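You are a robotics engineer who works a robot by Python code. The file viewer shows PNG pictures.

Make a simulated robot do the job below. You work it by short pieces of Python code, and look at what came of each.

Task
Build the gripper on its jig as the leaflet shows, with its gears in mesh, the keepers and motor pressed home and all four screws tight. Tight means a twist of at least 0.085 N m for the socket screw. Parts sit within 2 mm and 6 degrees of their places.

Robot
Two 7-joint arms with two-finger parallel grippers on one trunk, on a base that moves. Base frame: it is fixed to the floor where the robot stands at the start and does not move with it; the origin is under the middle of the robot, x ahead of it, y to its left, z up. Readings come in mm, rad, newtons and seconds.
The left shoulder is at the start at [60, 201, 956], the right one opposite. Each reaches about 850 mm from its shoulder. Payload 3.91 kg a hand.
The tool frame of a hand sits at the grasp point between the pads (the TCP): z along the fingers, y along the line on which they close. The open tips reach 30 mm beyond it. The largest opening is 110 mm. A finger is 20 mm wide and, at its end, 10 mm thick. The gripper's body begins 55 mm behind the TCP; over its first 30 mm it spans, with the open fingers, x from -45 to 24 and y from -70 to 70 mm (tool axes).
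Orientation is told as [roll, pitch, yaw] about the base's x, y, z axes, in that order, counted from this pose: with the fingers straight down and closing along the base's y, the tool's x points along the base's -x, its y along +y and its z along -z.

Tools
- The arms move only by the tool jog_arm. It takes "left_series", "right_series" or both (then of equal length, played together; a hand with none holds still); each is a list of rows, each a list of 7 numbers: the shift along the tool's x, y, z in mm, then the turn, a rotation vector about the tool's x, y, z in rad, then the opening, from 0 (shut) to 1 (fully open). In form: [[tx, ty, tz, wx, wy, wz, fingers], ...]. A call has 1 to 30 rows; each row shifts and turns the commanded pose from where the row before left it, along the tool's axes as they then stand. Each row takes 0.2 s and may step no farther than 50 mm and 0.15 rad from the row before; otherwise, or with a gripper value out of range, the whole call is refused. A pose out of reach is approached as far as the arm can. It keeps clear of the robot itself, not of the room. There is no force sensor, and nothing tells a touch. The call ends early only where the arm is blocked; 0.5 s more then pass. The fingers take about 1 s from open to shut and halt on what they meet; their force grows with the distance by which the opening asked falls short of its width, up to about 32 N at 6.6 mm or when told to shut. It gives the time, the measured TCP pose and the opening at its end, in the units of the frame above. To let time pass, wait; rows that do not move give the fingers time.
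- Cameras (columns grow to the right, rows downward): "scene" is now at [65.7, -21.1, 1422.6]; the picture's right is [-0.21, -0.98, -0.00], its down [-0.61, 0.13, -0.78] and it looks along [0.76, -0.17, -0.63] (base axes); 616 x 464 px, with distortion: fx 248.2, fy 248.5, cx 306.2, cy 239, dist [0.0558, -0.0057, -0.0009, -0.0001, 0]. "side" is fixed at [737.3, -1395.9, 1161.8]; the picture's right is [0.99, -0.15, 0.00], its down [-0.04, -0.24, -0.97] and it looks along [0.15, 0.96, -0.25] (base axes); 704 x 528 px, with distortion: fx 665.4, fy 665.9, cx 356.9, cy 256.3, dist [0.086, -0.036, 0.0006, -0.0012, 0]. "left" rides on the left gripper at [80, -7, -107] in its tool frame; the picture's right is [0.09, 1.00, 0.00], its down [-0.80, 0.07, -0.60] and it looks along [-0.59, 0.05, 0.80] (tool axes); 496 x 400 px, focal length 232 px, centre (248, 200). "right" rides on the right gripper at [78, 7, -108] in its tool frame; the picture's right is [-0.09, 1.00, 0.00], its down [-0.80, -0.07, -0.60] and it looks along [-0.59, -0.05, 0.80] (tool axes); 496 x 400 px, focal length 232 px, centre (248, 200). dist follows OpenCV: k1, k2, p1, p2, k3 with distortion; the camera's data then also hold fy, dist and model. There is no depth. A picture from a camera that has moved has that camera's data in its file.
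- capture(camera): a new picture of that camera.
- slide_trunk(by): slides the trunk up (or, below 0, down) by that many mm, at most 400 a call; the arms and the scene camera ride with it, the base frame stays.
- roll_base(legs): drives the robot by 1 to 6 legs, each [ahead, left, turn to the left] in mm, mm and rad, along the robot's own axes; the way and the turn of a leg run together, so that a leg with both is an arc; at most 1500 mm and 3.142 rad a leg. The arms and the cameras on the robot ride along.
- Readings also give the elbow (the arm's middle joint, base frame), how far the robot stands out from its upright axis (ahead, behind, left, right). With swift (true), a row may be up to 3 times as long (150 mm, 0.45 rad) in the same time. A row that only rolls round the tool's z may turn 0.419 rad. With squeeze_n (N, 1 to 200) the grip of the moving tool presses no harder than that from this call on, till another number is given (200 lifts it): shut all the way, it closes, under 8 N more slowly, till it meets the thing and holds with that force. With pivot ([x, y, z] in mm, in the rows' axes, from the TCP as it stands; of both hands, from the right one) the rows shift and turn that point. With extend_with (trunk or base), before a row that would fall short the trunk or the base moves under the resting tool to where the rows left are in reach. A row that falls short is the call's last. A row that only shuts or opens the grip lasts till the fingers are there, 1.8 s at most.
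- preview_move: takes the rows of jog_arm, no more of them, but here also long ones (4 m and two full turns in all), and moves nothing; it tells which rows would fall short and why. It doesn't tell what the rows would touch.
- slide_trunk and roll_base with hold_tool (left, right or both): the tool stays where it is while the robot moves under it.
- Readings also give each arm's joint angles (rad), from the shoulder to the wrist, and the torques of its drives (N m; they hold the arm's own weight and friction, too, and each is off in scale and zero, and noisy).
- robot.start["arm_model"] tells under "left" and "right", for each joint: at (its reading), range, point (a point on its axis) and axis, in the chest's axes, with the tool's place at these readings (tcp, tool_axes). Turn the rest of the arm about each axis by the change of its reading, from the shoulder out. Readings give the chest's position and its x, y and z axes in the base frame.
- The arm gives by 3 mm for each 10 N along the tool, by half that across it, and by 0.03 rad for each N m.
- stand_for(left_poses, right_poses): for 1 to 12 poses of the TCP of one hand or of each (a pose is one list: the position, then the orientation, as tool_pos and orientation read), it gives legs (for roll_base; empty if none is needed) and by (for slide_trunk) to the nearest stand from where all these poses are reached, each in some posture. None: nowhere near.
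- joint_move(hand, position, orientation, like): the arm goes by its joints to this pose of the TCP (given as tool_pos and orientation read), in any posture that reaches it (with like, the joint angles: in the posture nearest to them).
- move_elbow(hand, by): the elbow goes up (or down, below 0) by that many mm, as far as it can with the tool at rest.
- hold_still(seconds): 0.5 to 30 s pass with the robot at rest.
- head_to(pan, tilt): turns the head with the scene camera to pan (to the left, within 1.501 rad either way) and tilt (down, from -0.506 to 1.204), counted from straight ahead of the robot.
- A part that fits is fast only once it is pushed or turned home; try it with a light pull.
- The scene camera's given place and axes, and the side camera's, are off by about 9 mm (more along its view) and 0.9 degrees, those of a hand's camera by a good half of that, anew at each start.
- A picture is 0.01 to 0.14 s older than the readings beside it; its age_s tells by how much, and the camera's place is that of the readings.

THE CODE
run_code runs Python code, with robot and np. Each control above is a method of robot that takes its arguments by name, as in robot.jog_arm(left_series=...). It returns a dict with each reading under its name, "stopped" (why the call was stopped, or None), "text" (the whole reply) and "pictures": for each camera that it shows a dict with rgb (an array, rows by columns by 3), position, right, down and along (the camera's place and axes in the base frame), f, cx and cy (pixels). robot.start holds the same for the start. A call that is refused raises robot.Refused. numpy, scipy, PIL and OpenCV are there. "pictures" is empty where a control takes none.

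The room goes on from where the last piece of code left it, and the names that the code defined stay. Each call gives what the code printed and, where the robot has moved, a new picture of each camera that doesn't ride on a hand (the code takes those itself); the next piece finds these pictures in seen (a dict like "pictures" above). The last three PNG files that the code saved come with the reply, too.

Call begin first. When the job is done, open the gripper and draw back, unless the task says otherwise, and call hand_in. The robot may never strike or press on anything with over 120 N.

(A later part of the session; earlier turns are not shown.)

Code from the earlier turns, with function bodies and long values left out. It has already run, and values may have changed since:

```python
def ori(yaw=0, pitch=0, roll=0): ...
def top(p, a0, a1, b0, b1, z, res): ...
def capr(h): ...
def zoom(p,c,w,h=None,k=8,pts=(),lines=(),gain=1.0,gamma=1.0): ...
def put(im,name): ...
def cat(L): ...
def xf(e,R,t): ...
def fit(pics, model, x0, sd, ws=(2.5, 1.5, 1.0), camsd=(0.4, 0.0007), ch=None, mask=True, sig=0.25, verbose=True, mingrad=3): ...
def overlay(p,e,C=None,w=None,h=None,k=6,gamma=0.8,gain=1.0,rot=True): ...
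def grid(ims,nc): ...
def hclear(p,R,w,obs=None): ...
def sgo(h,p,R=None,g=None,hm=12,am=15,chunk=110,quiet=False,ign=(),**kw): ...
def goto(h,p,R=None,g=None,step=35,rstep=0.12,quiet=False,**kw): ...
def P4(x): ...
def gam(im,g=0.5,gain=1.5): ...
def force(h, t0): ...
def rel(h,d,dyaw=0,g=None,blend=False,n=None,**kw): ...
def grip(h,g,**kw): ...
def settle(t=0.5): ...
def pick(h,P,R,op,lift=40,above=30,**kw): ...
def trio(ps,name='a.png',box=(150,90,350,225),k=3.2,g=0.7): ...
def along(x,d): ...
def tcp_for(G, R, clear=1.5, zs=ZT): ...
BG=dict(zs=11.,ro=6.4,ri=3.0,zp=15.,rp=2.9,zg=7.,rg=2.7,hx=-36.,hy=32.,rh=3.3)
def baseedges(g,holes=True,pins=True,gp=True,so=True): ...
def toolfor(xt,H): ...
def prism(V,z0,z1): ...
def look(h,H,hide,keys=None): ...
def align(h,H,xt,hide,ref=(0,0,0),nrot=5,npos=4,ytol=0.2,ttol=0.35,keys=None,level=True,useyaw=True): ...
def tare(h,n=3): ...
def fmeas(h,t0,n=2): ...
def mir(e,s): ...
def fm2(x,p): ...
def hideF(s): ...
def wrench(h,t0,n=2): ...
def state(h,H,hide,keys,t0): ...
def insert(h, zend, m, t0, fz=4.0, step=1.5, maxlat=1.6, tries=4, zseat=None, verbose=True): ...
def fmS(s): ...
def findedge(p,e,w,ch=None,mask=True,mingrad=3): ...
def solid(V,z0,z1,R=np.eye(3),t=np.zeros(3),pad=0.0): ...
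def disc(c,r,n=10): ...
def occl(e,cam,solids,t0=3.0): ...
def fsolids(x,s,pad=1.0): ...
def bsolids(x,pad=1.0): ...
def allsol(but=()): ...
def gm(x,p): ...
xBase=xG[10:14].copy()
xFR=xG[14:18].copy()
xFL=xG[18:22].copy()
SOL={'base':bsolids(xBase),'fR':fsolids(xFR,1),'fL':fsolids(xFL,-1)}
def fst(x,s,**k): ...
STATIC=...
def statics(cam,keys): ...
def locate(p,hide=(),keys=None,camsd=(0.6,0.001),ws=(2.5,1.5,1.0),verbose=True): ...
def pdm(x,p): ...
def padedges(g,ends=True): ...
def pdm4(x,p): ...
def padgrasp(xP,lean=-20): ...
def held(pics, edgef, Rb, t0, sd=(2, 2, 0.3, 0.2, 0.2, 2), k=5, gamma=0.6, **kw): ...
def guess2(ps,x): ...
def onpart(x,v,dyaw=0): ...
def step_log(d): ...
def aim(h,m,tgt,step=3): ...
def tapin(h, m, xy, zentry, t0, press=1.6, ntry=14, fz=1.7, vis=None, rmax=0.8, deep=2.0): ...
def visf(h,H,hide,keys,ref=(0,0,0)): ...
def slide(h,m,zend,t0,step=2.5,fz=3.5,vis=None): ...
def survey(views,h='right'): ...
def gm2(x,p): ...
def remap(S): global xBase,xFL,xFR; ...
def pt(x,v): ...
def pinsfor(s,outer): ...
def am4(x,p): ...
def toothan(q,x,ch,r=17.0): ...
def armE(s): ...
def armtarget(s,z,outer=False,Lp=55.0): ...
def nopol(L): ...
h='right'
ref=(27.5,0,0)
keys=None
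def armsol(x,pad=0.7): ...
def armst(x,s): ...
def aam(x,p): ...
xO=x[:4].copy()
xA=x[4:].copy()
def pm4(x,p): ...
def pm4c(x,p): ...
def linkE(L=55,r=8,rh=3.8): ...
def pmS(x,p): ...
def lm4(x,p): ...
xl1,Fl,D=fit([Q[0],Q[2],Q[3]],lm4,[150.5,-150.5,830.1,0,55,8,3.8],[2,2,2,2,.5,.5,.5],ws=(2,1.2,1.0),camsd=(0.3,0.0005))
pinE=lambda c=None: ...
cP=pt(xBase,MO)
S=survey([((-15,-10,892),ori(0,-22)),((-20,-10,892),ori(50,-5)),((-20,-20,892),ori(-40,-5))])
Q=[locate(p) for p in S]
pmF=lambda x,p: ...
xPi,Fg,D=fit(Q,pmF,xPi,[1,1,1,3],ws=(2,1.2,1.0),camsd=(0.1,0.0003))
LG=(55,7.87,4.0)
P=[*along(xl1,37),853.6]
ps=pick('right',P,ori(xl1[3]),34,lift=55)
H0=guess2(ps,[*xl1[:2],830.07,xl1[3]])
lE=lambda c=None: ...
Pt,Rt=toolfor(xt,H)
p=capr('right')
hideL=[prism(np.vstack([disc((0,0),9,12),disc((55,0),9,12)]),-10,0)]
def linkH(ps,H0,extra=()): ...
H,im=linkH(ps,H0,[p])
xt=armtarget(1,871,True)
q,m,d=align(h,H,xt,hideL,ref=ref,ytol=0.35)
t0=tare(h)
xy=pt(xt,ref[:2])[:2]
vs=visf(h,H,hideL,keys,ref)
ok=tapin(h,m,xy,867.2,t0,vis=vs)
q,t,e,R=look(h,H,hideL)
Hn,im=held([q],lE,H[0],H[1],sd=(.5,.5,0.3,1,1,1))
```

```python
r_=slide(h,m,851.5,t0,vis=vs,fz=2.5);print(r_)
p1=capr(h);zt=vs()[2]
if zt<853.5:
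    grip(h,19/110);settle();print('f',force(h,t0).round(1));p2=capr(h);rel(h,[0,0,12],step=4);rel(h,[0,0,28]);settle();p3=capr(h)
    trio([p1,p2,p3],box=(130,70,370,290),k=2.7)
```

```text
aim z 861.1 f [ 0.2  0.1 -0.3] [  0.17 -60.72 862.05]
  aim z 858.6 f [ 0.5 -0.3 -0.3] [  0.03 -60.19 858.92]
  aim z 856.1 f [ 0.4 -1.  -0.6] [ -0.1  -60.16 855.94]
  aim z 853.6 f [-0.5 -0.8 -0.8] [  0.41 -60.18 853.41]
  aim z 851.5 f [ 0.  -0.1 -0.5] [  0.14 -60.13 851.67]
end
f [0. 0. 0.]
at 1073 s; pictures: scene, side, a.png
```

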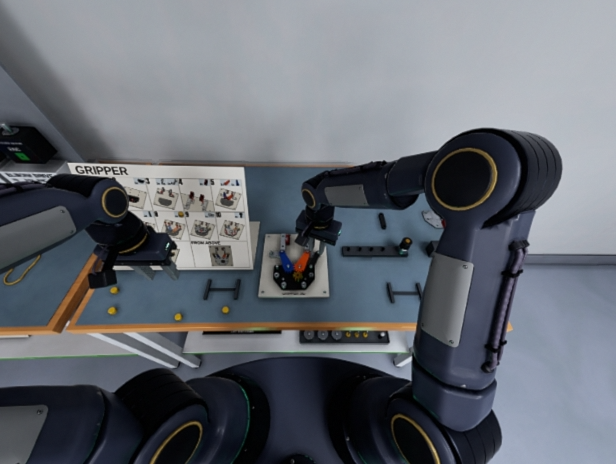

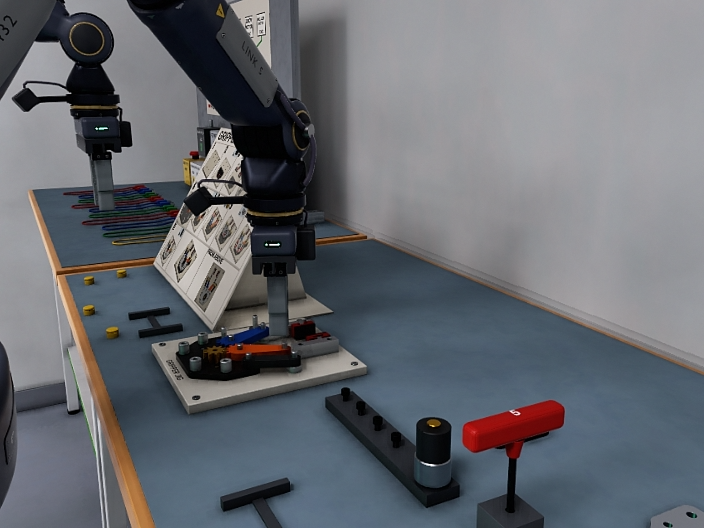

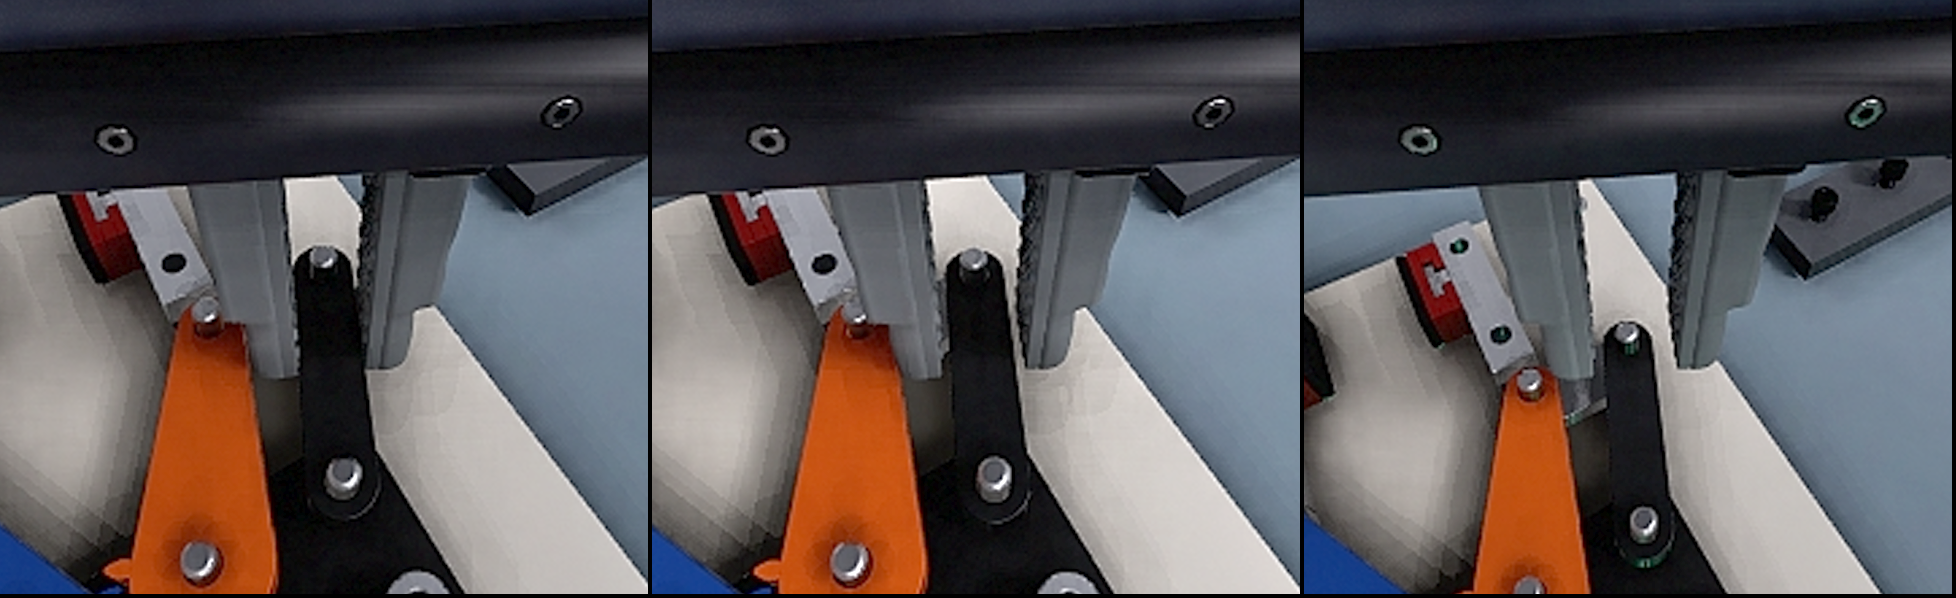

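```python
xLR=np.array(armtarget(1,850.6,True))
def linksol(x,pad=0.5): return [solid(np.vstack([disc((0,0),8,12),disc((55,0),8,12)]),-10,0,*P4(x),pad)]
SOL['lR']=linksol(xLR)
SR=survey([((70,-160,900),ori(0,-10)),((70,-230,905),ori(0,-10)),((80,-230,905),ori(0,15))])
S=survey([((170,-260,915),ori(0,0)),((180,-303,890),ori(0,0)),((180,-303,890),ori(-35,0))])
xl2,Fl,D=fit(S,lm4,[148,-303,830.1,0,55,7.87,4.0],[3,3,.1,3,.01,.01,.01],ws=(5,3,2,1.2,1.0),camsd=(0.5,0.001))
put(grid([overlay(f,lm4(xl2,f),k=5,w=110,h=120,gamma=0.6) for f in Fl],3),'a.png')
put(grid([gam(np.rot90(zoom(f,(248,130),330,250,k=2),2),0.55,1.3) for f in SR],3),'b.png')
```

```text
fit n 236 med 0.121 inl 0.9 
 x [ 147.76 -304.7   830.07    0.15   55.      7.86    4.  ] 
 sd [0.3  0.29 0.1  0.06 0.01 0.01 0.01]
at 1084 s; pictures: scene, side, a.png, b.png
```

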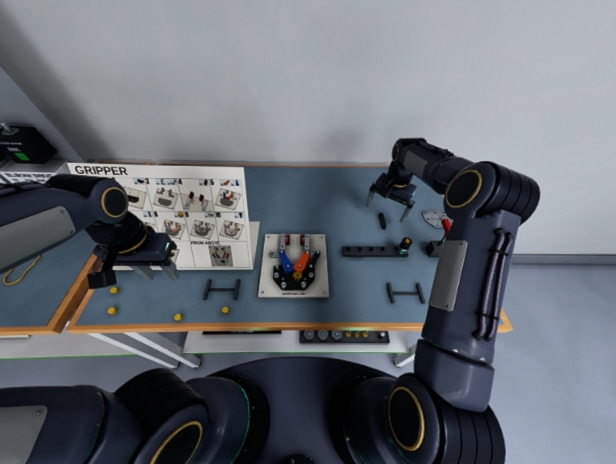

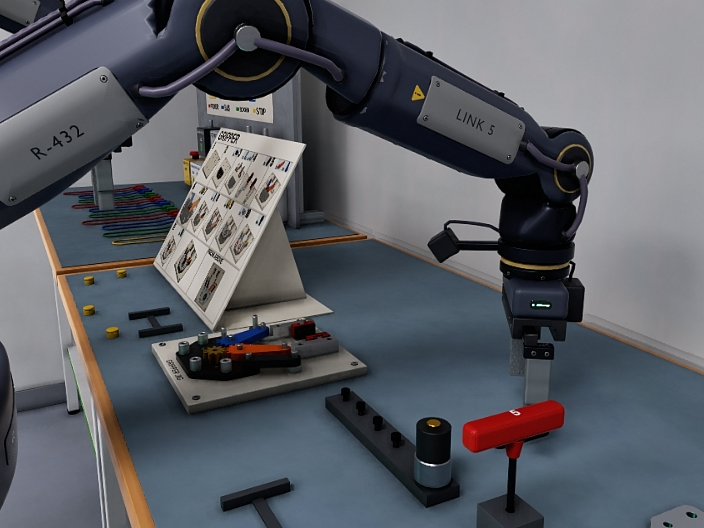

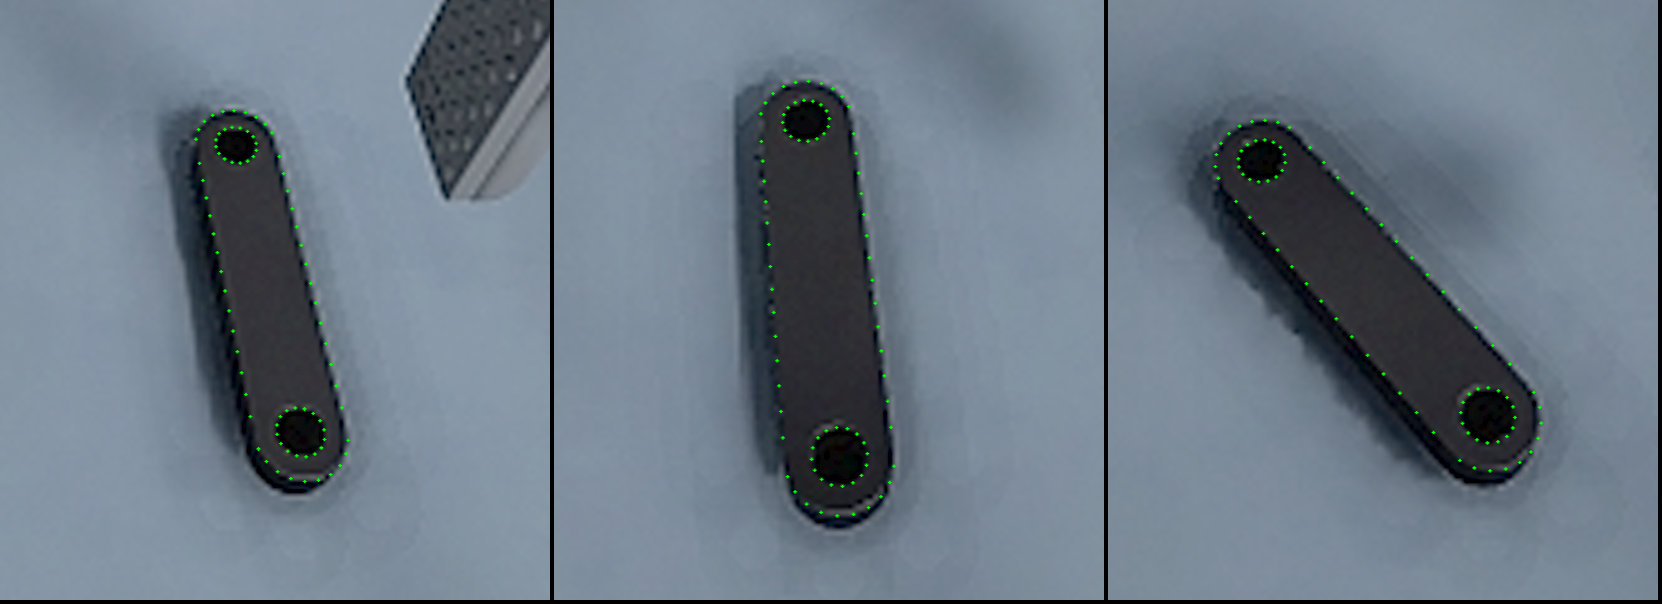

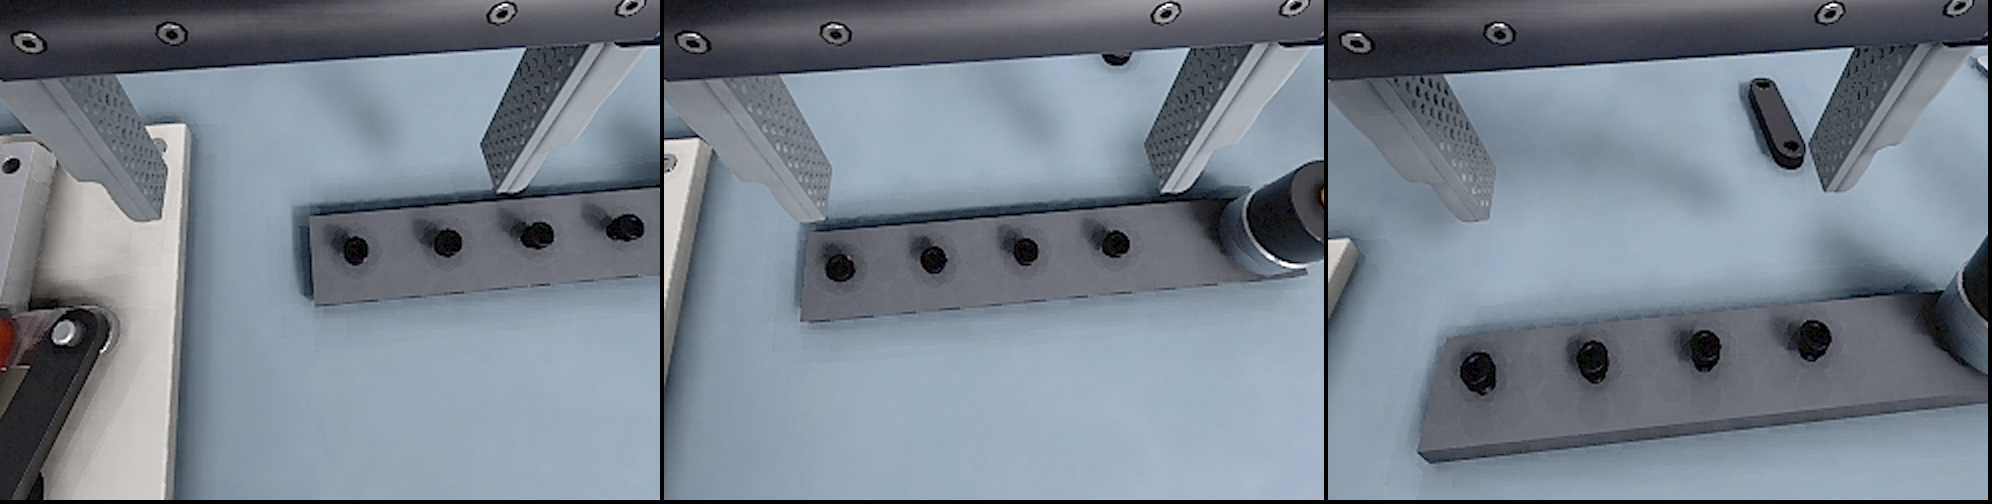

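```python
R=ori(xl2[3],15);G_=[*along(xl2,36),826.5];P=tcp_for(G_,R,clear=1.8);print(P)
ps=pick('right',P,R,34,lift=70)
trio(ps,box=(160,60,340,235),k=3.5)
H0=guess2(ps,[*xl2[:2],830.07,xl2[3]]);print(H0[1].round(2))
H,im=linkH(ps,H0)
xt=armtarget(-1,872,True);print(xt)
Pt,Rt=toolfor(xt,H);print(hclear(Pt,Rt,20)['leaflet'],hclear(Pt-[0,0,22],Rt,20)['leaflet'])
sgo(h,[60,-200,935],R,quiet=True);sgo(h,[-10,0,920],Rt,quiet=True)
sgo('right',Pt+[0,0,12],Rt);goto('right',Pt,Rt);settle()
p=capr('right')
H,im=linkH(ps,H0,[p]);put(im,'b.png')
q,t,e,R=look('right',H,hideL);print(t.round(2),e.round(2),len(q['_e'][0]))
put(overlay(q,q['_e'],k=4),'c.png')
```

```text
[ 176.617 -304.622  853.173]
width 15.4 f [ 0.2 -0.3  0.3] dev [-0.7 -1.5  2.6]
 arm {'key': 77.3, 'motor': 57.5} hand {'key': 56.5, 'motor': 37.6} elbow [-132. -337. 1231.] chest z 1043.4
lifted, width 15.4
[33.99  0.98 16.11]
fit n 77 med 0.215 inl 0.73 
 x [ 0.1  -0.3   0.04 -0.   -0.07  0.01] 
 sd [0.06 0.05 0.05 0.05 0.04 0.1 ]
fit n 114 med 0.193 inl 0.81 
 x [ 0.01 -1.06  0.05 -0.   -0.09 -0.09] 
 sd [0.05 0.04 0.05 0.05 0.04 0.1 ]
H [33.89  0.68 16.1 ] [33.97 -0.08 16.07]
[np.float64(-25.097931227227154), np.float64(50.333002655461335), 872, np.float64(23.08325113729423)]
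35.7 30.5
right p [  1.4   60.79 907.3 ] yaw,pitch,roll [23.11 15.07  0.06] w 15.4 q [-0.572, 0.855, 0.127, 1.684, -0.724, 0.689, 0.792]
 arm {'leaflet': 67.1} hand {'leaflet': 40.2, 'leafsup': 71.7, 'foot': 71.0} elbow [-178. -169. 1302.] chest z 1045.8
right p [  0.74  61.65 897.2 ] yaw,pitch,roll [23.22 15.07 -0.06] w 15.4 q [-0.576, 0.876, 0.113, 1.689, -0.737, 0.663, 0.805]
fit n 77 med 0.215 inl 0.73 
 x [ 0.1  -0.3   0.04 -0.   -0.07  0.01] 
 sd [0.06 0.05 0.05 0.05 0.04 0.1 ]
fit n 165 med 0.207 inl 0.79 
 x [ 0.01 -1.02  0.06 -0.   -0.1  -0.1 ] 
 sd [0.04 0.03 0.05 0.05 0.04 0.08]
H [33.89  0.68 16.1 ] [33.97 -0.05 16.06]
[-25.31  49.54 872.59] [23.01 -0.03  0.19] 426
at 1098 s; pictures: scene, side, a.png, b.png, c.png
```

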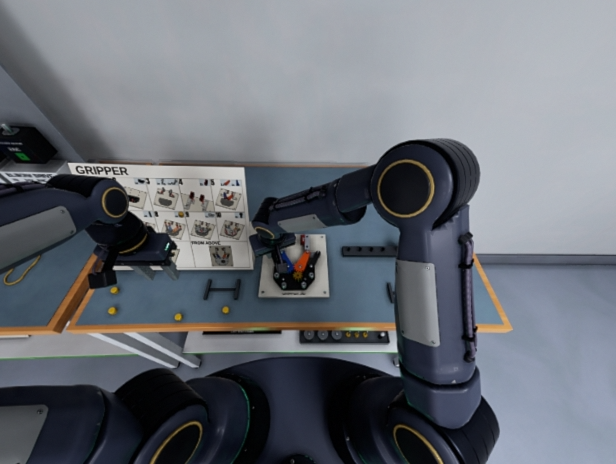

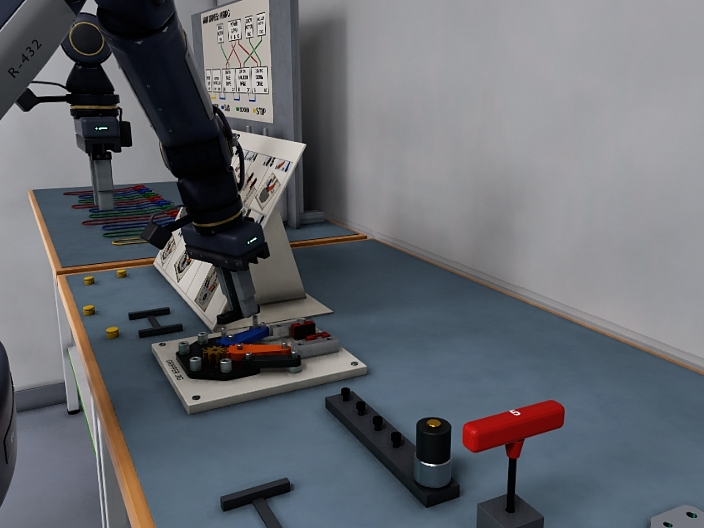

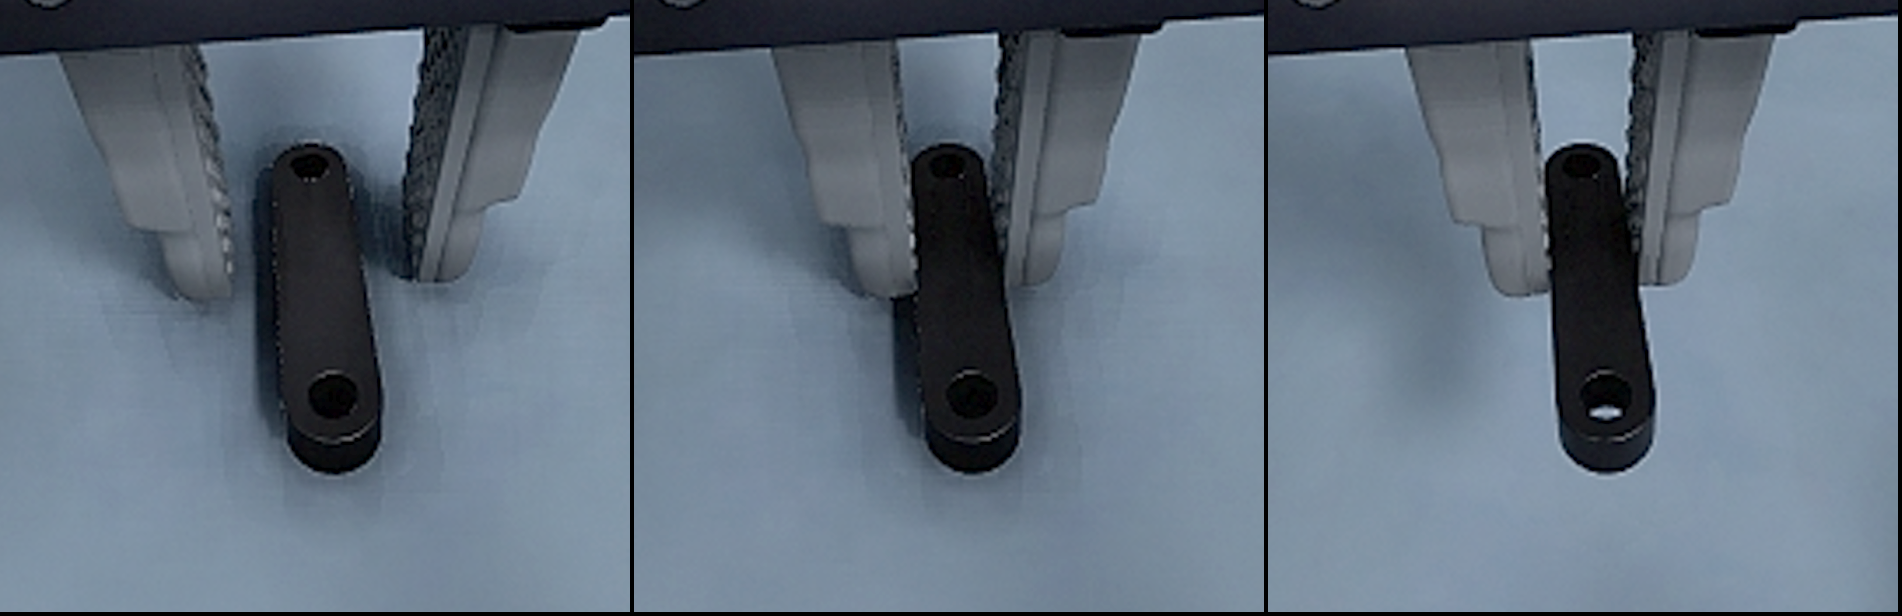

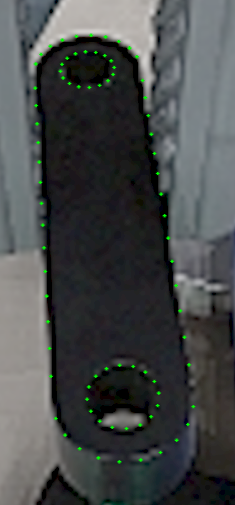

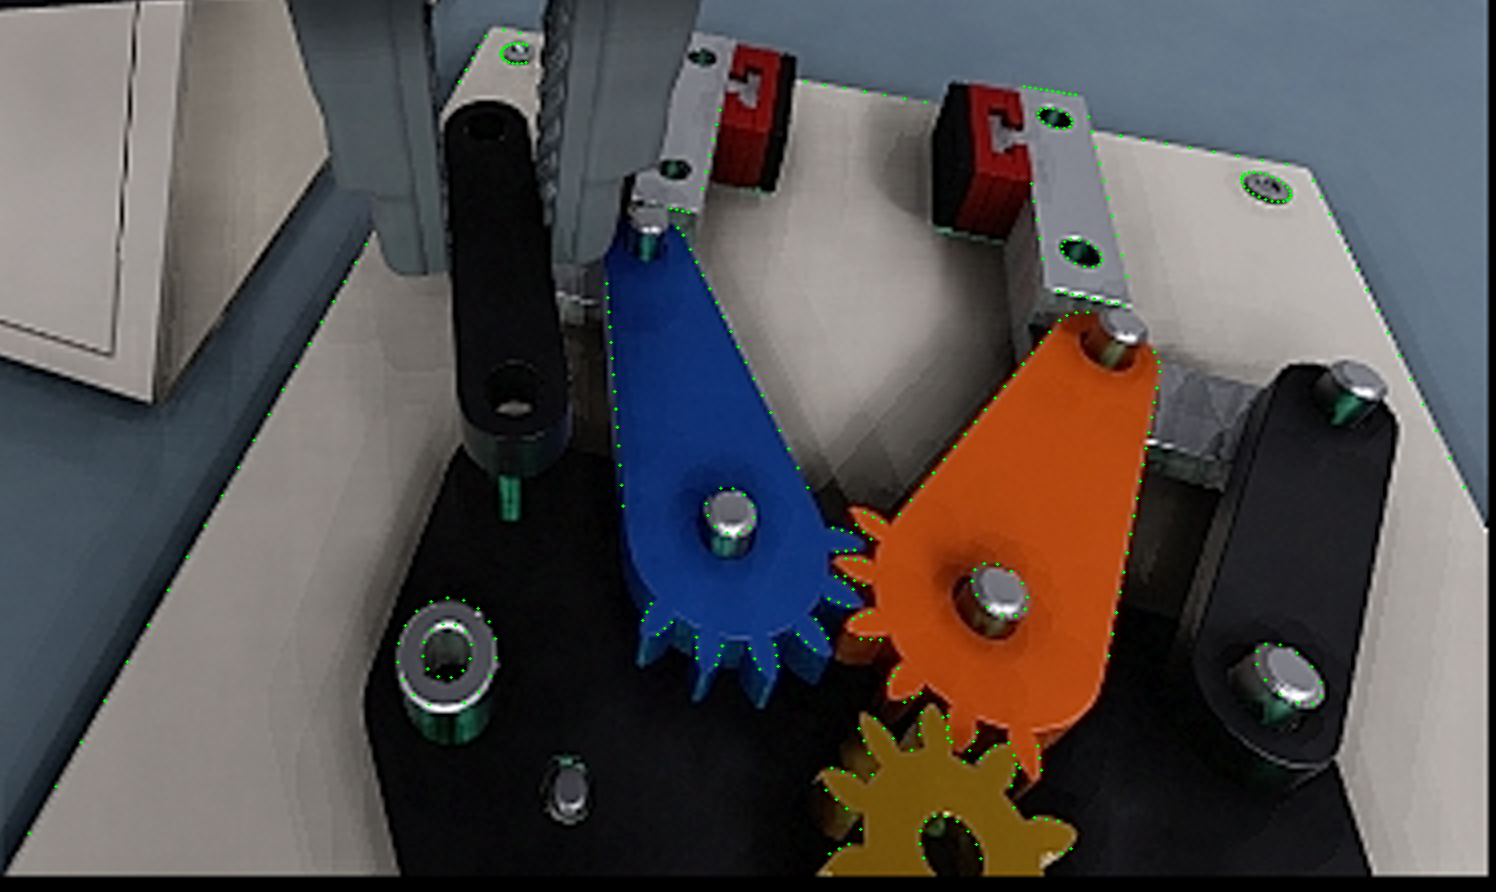

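```python
xt=armtarget(-1,871,True)
q,m,d=align(h,H,xt,hideL,ref=ref,ytol=0.35)
t0=tare(h);xy=pt(xt,ref[:2])[:2];vs=visf(h,H,hideL,keys,ref)
ok=tapin(h,m,xy,867.2,t0,vis=vs);print(ok)
q,t,e,R=look(h,H,hideL);print(t.round(2),e.round(2));put(gam(overlay(q,None,C=pt([*t,e[0]],(25,0)),w=150,h=160,k=6),0.7,1.3),'a.png')
Hn,im=held([q],lE,H[0],H[1],sd=(.5,.5,0.3,1,1,1))
```

```text
off [ 0.15  0.84 -1.67] yaw 0.08 tilt [-0.04  0.21] n 422
 mean off [0.05 0.04 0.1 ] scatter [0.24 0.22 0.26] last [0.24 0.21 0.5 ] yaw [22.98 -0.05  0.18]
  try 0 [0. 0.] f [ 0.2  0.1 -0.3] [  0.52  61.5  866.26]
   deeper: f [ 0.3  0.2 -0.6] [  0.5   61.33 864.23]
True
[-24.82  50.6  864.2 ] [22.96 -0.05  0.17]
fit n 56 med 0.196 inl 0.8 
 x [-0.14  0.05  0.1  -0.01 -0.1  -0.04] 
 sd [0.17 0.05 0.26 0.82 0.16 0.16]
at 1108 s; pictures: scene, side, a.png
```

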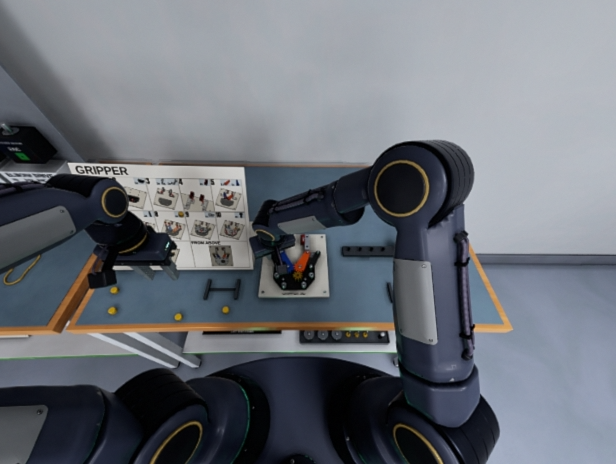

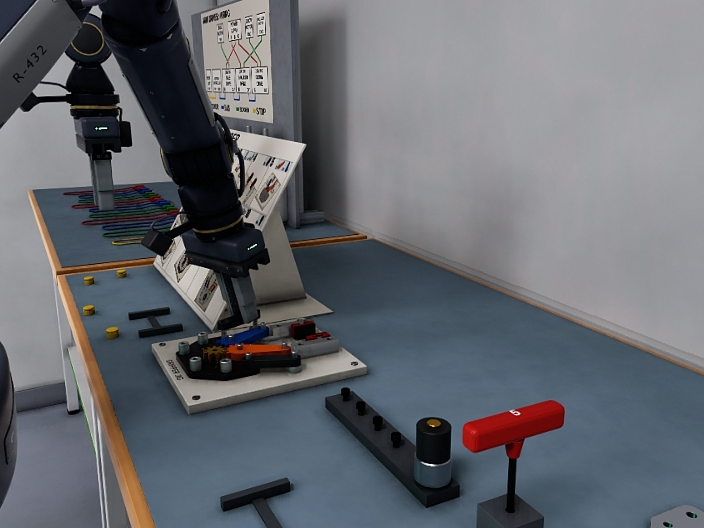

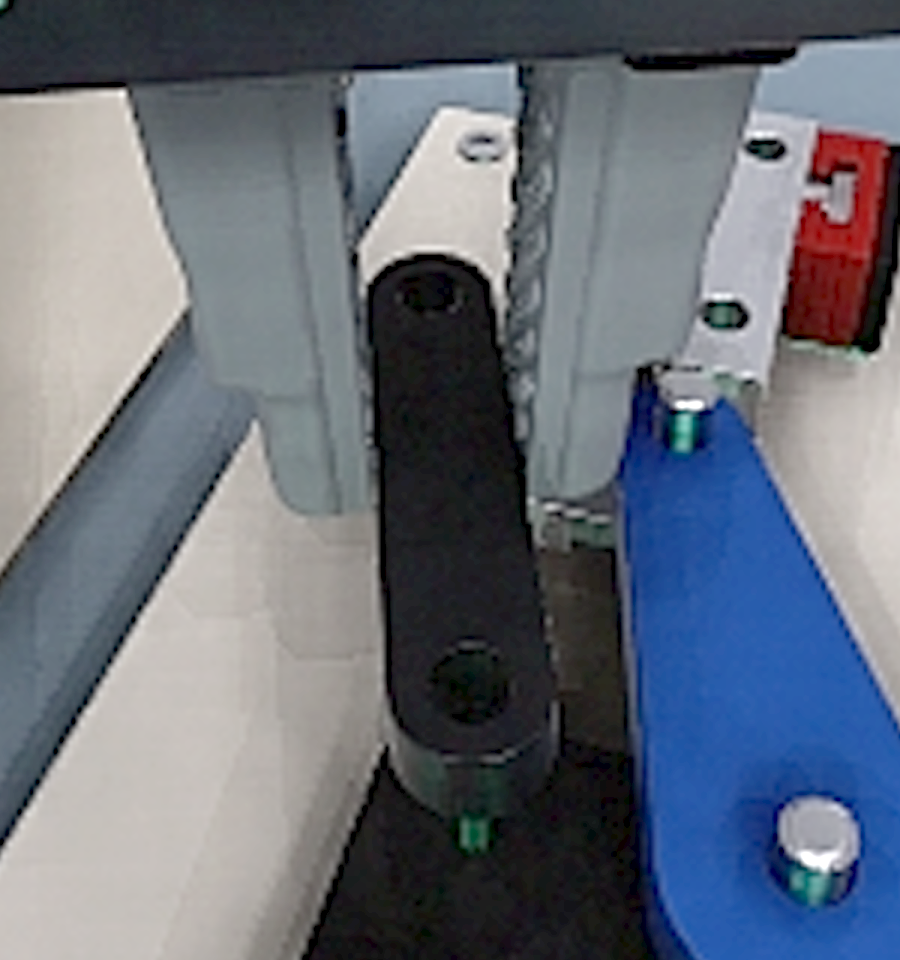

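```python
r_=slide(h,m,852.0,t0,vis=vs,fz=2.5);print(r_)
p1=capr(h);zt=vs()[2]
if zt<854.5:
    grip(h,19/110);settle();print('f',force(h,t0).round(1));p2=capr(h);rel(h,[0,0,12],step=4);rel(h,[0,0,30]);settle();p3=capr(h)
    trio([p1,p2,p3],box=(130,70,370,290),k=2.7)
    xLL=np.array(armtarget(-1,850.6,True));SOL['lL']=linksol(xLL)
    sgo(h,[-10,0,915],ori(0,0),quiet=True)
    S=survey([((20,0,910),ori(0,-15)),((30,-10,905),ori(90,0)),((25,-20,900),ori(-40,0)),((10,0,900),ori(0,20))])
    Q=[locate(p) for p in S]
    put(grid([gam(top(f,-100,110,-100,100,857,4.5),0.7,1.2) for f in Q[:2]],2),'b.png')
```

```text
aim z 861.1 f [-1.1 -1.  -0.4] [  0.94  61.64 861.11]
  aim z 858.6 f [ 0.4  0.3 -0.7] [  0.9   61.47 859.27]
  aim z 856.1 f [ 0.2 -0.8 -0.9] [  0.74  61.74 856.  ]
  aim z 853.6 f [ 0.3  0.4 -0.4] [  0.53  61.61 854.16]
  aim z 852.0 f [-0.1 -1.3 -0.8] [  0.97  61.7  852.32]
end
f [ 0.2  0.3 -0. ]
 located: n 520 med 0.28 shift [-0.05  0.66 -0.25] [-6.1  1.7  1.7]
 located: n 520 med 0.3 shift [ 0.1  -0.73  0.31] [-0.2  0.3 -3.1]
 located: n 547 med 0.29 shift [-0.08  0.2   0.53] [-4.6 -1.6 -2.7]
 located: n 505 med 0.3 shift [-0.15  0.2  -0.31] [-4.7  0.5 -2.4]
at 1136 s; pictures: scene, side, a.png, b.png
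```

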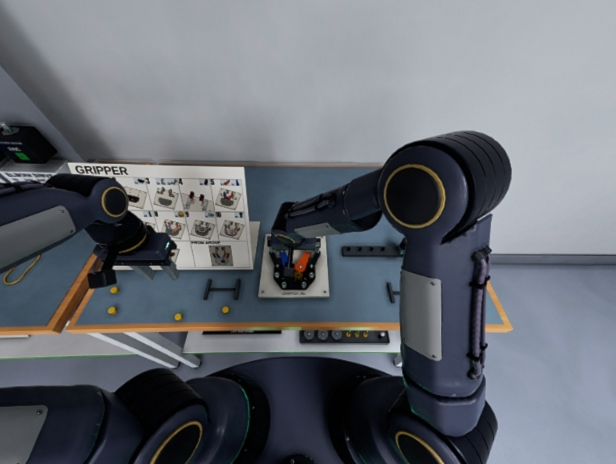

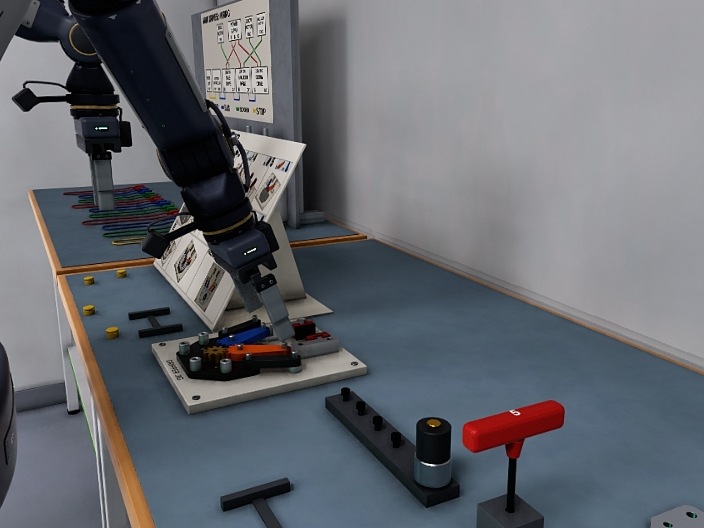

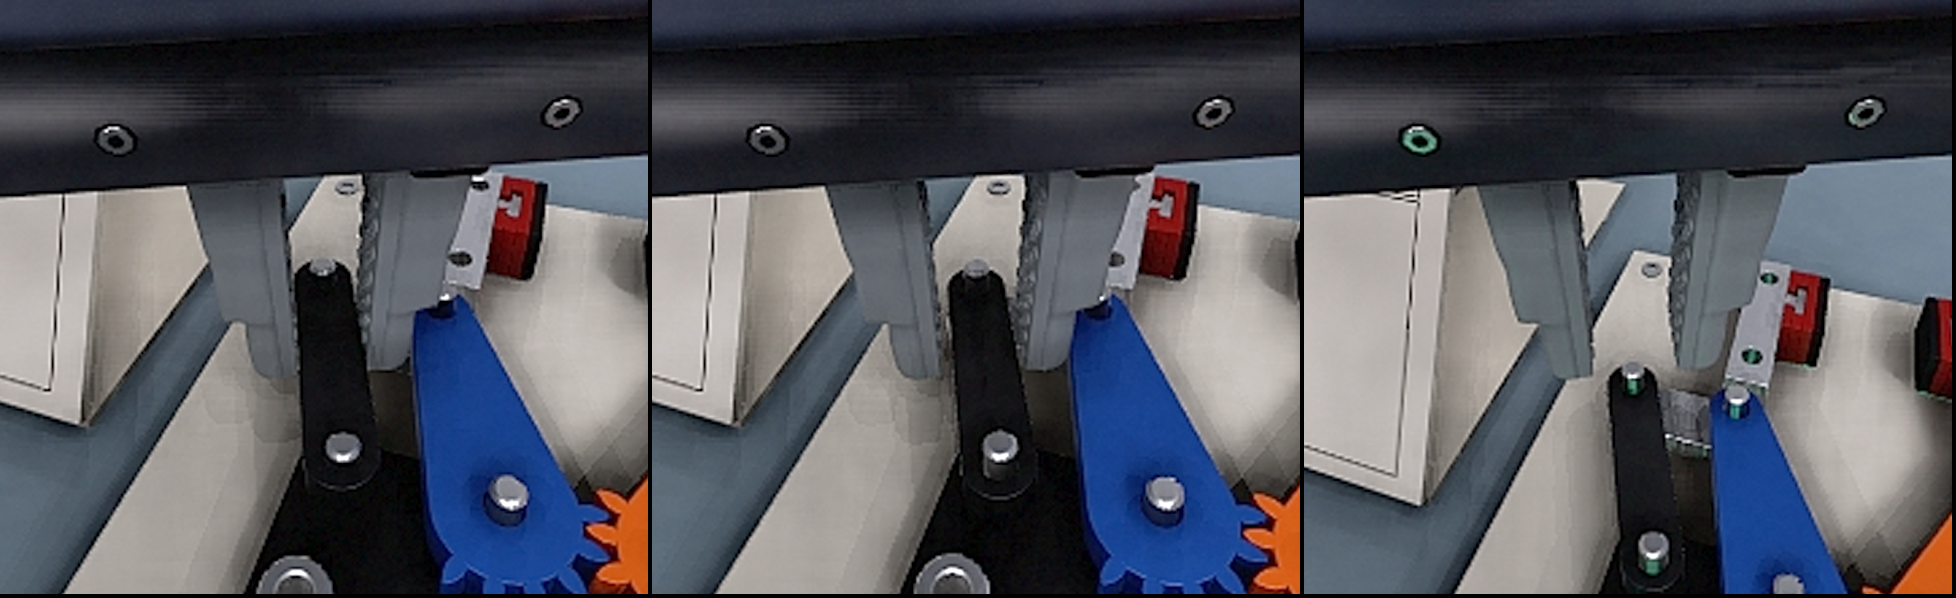

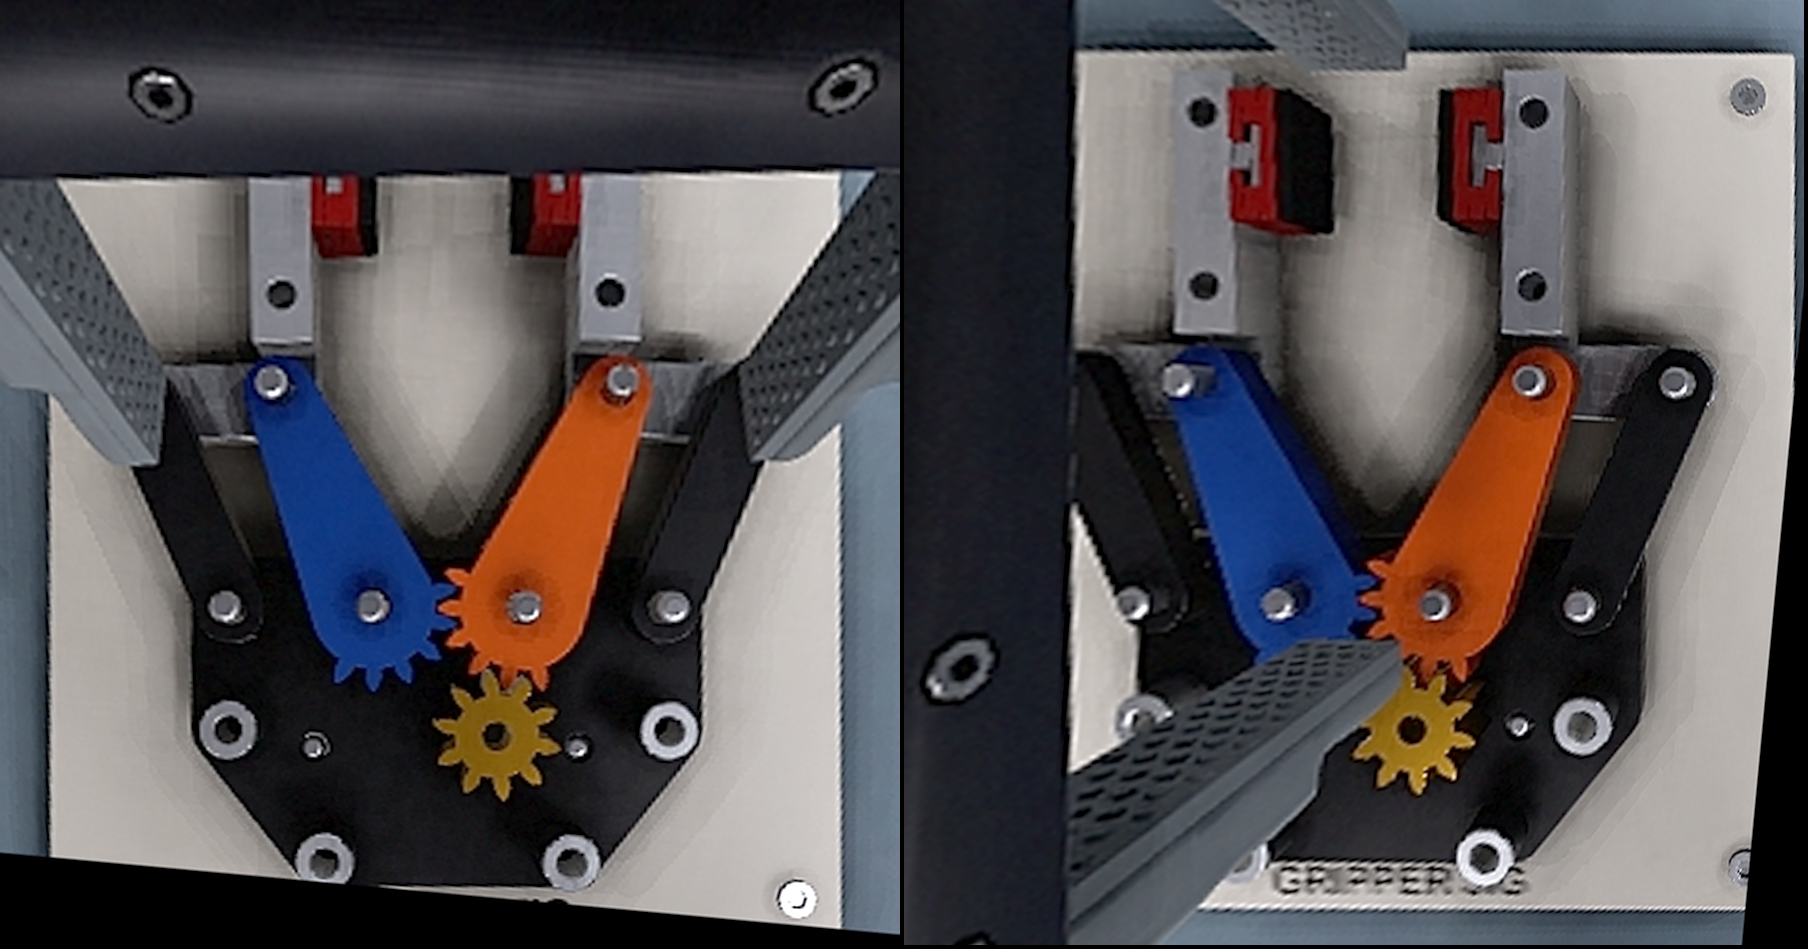

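```python
xLR=np.array(xLR);xLL=np.array(xLL)
PARTS={'base':(xBase,lambda x,cam:xf(cat(baseedges(BG,holes=False,gp=False)),*P4(x))),
 'fR':(xFR,lambda x,cam:cat(fst(x,1,tee=False)(cam))),'fL':(xFL,lambda x,cam:cat(fst(x,-1,tee=False)(cam))),
 'aO':(xO,lambda x,cam:armst(x,1)),'aB':(xA,lambda x,cam:armst(x,-1)),'pin':(xPi,lambda x,cam:pmF(x,None)),
 'lR':(xLR,lambda x,cam:xf(cat(linkE(*LG)[:4]),*P4(x))),'lL':(xLL,lambda x,cam:xf(cat(linkE(*LG)[:4]),*P4(x)))}
def remap2(S,names=None,sd=(.5,.5,.2,.5),commit=True,extra=None):
    names=names or list(PARTS);hidc={}
    def gm(x,p):
        cam=p['position'];L=[cat(STATIC['jig'](cam))]+[PARTS[k][1](x[4*i:4*i+4],cam) for i,k in enumerate(names)]
        key=p['id']
        if key not in hidc:
            hidc[key]=[occl(e,cam,allsol(but=(k,'pR','pL') if k[0]=='f' else (k,)))[2] for e,k in zip(L,['jig']+names)]
        return cat([(e[0],e[1],hd) for e,hd in zip(L,hidc[key])])
    x0=np.concatenate([PARTS[k][0][:4] for k in names])
    x,Gf,D=fit(S,gm,x0,list(sd)*len(names),ws=(2,1.2,1.0),camsd=(0.5,0.001),verbose=False)
    for i,k in enumerate(names):
        print(k,x[4*i:4*i+4].round(2),'change',(x[4*i:4*i+4]-x0[4*i:4*i+4]).round(2))
        if commit:
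            PARTS[k][0][:4]=x[4*i:4*i+4];STATIC[k]=(lambda cam,k=k:[PARTS[k][1](PARTS[k][0],cam)])
    print(np.c_[D[:,:3],D[:,3:]*1e3].round(2))
    return Gf,gm,x
print(type(xBase),type(xFR),type(xFL))
Gf,gm_,x=remap2(S)
put(overlay(Gf[1],gm_(x,Gf[1]),k=4,w=440,h=330,C=np.array([0,-20,845])),'a.png')
Q=[locate(p) for p in S]
```

```text
<class 'numpy.ndarray'> <class 'numpy.ndarray'> <class 'numpy.ndarray'>
base [-24.77  -0.31 840.48  -0.17] change [-0.07 -0.74 -0.34 -0.37]
fR [ 47.25 -37.86 850.43  -0.56] change [ 0.14  0.48 -0.17 -0.33]
fL [ 47.17  37.84 850.44   0.91] change [ 0.19 -0.46 -0.22  0.89]
aO [-24.97 -17.71 850.3  -23.44] change [-0.14 -0.82  0.06  0.53]
aB [-24.68  16.81 850.33  23.48] change [ 0.08 -1.06 -0.18  0.11]
pin [-54.34 -11.36 852.37   6.09] change [-0.02 -0.58  0.04 -0.21]
lR [-25.38 -50.25 850.34 -23.23] change [-0.63 -0.78 -0.26  0.77]
lL [-25.35  49.63 850.41  23.87] change [-0.26 -0.7  -0.19  0.78]
[[-0.08 -0.37 -0.26 -0.69  1.1  -0.45]
 [-0.   -0.99  0.23 -0.66  0.15 -0.19]
 [-0.08 -0.49  0.57  0.03 -1.06 -0.54]
 [-0.13 -0.61 -0.47  0.19 -0.66  0.12]]
 located: n 591 med 0.16 shift [-0.08 -0.37 -0.26] [-0.7  1.1 -0.5]
 located: n 588 med 0.13 shift [-0.   -0.99  0.23] [-0.6  0.1 -0.2]
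 located: n 638 med 0.14 shift [-0.08 -0.49  0.57] [ 0.  -1.1 -0.5]
 located: n 598 med 0.17 shift [-0.13 -0.61 -0.47] [ 0.2 -0.7  0. ]
at 1136 s; pictures: a.png
```

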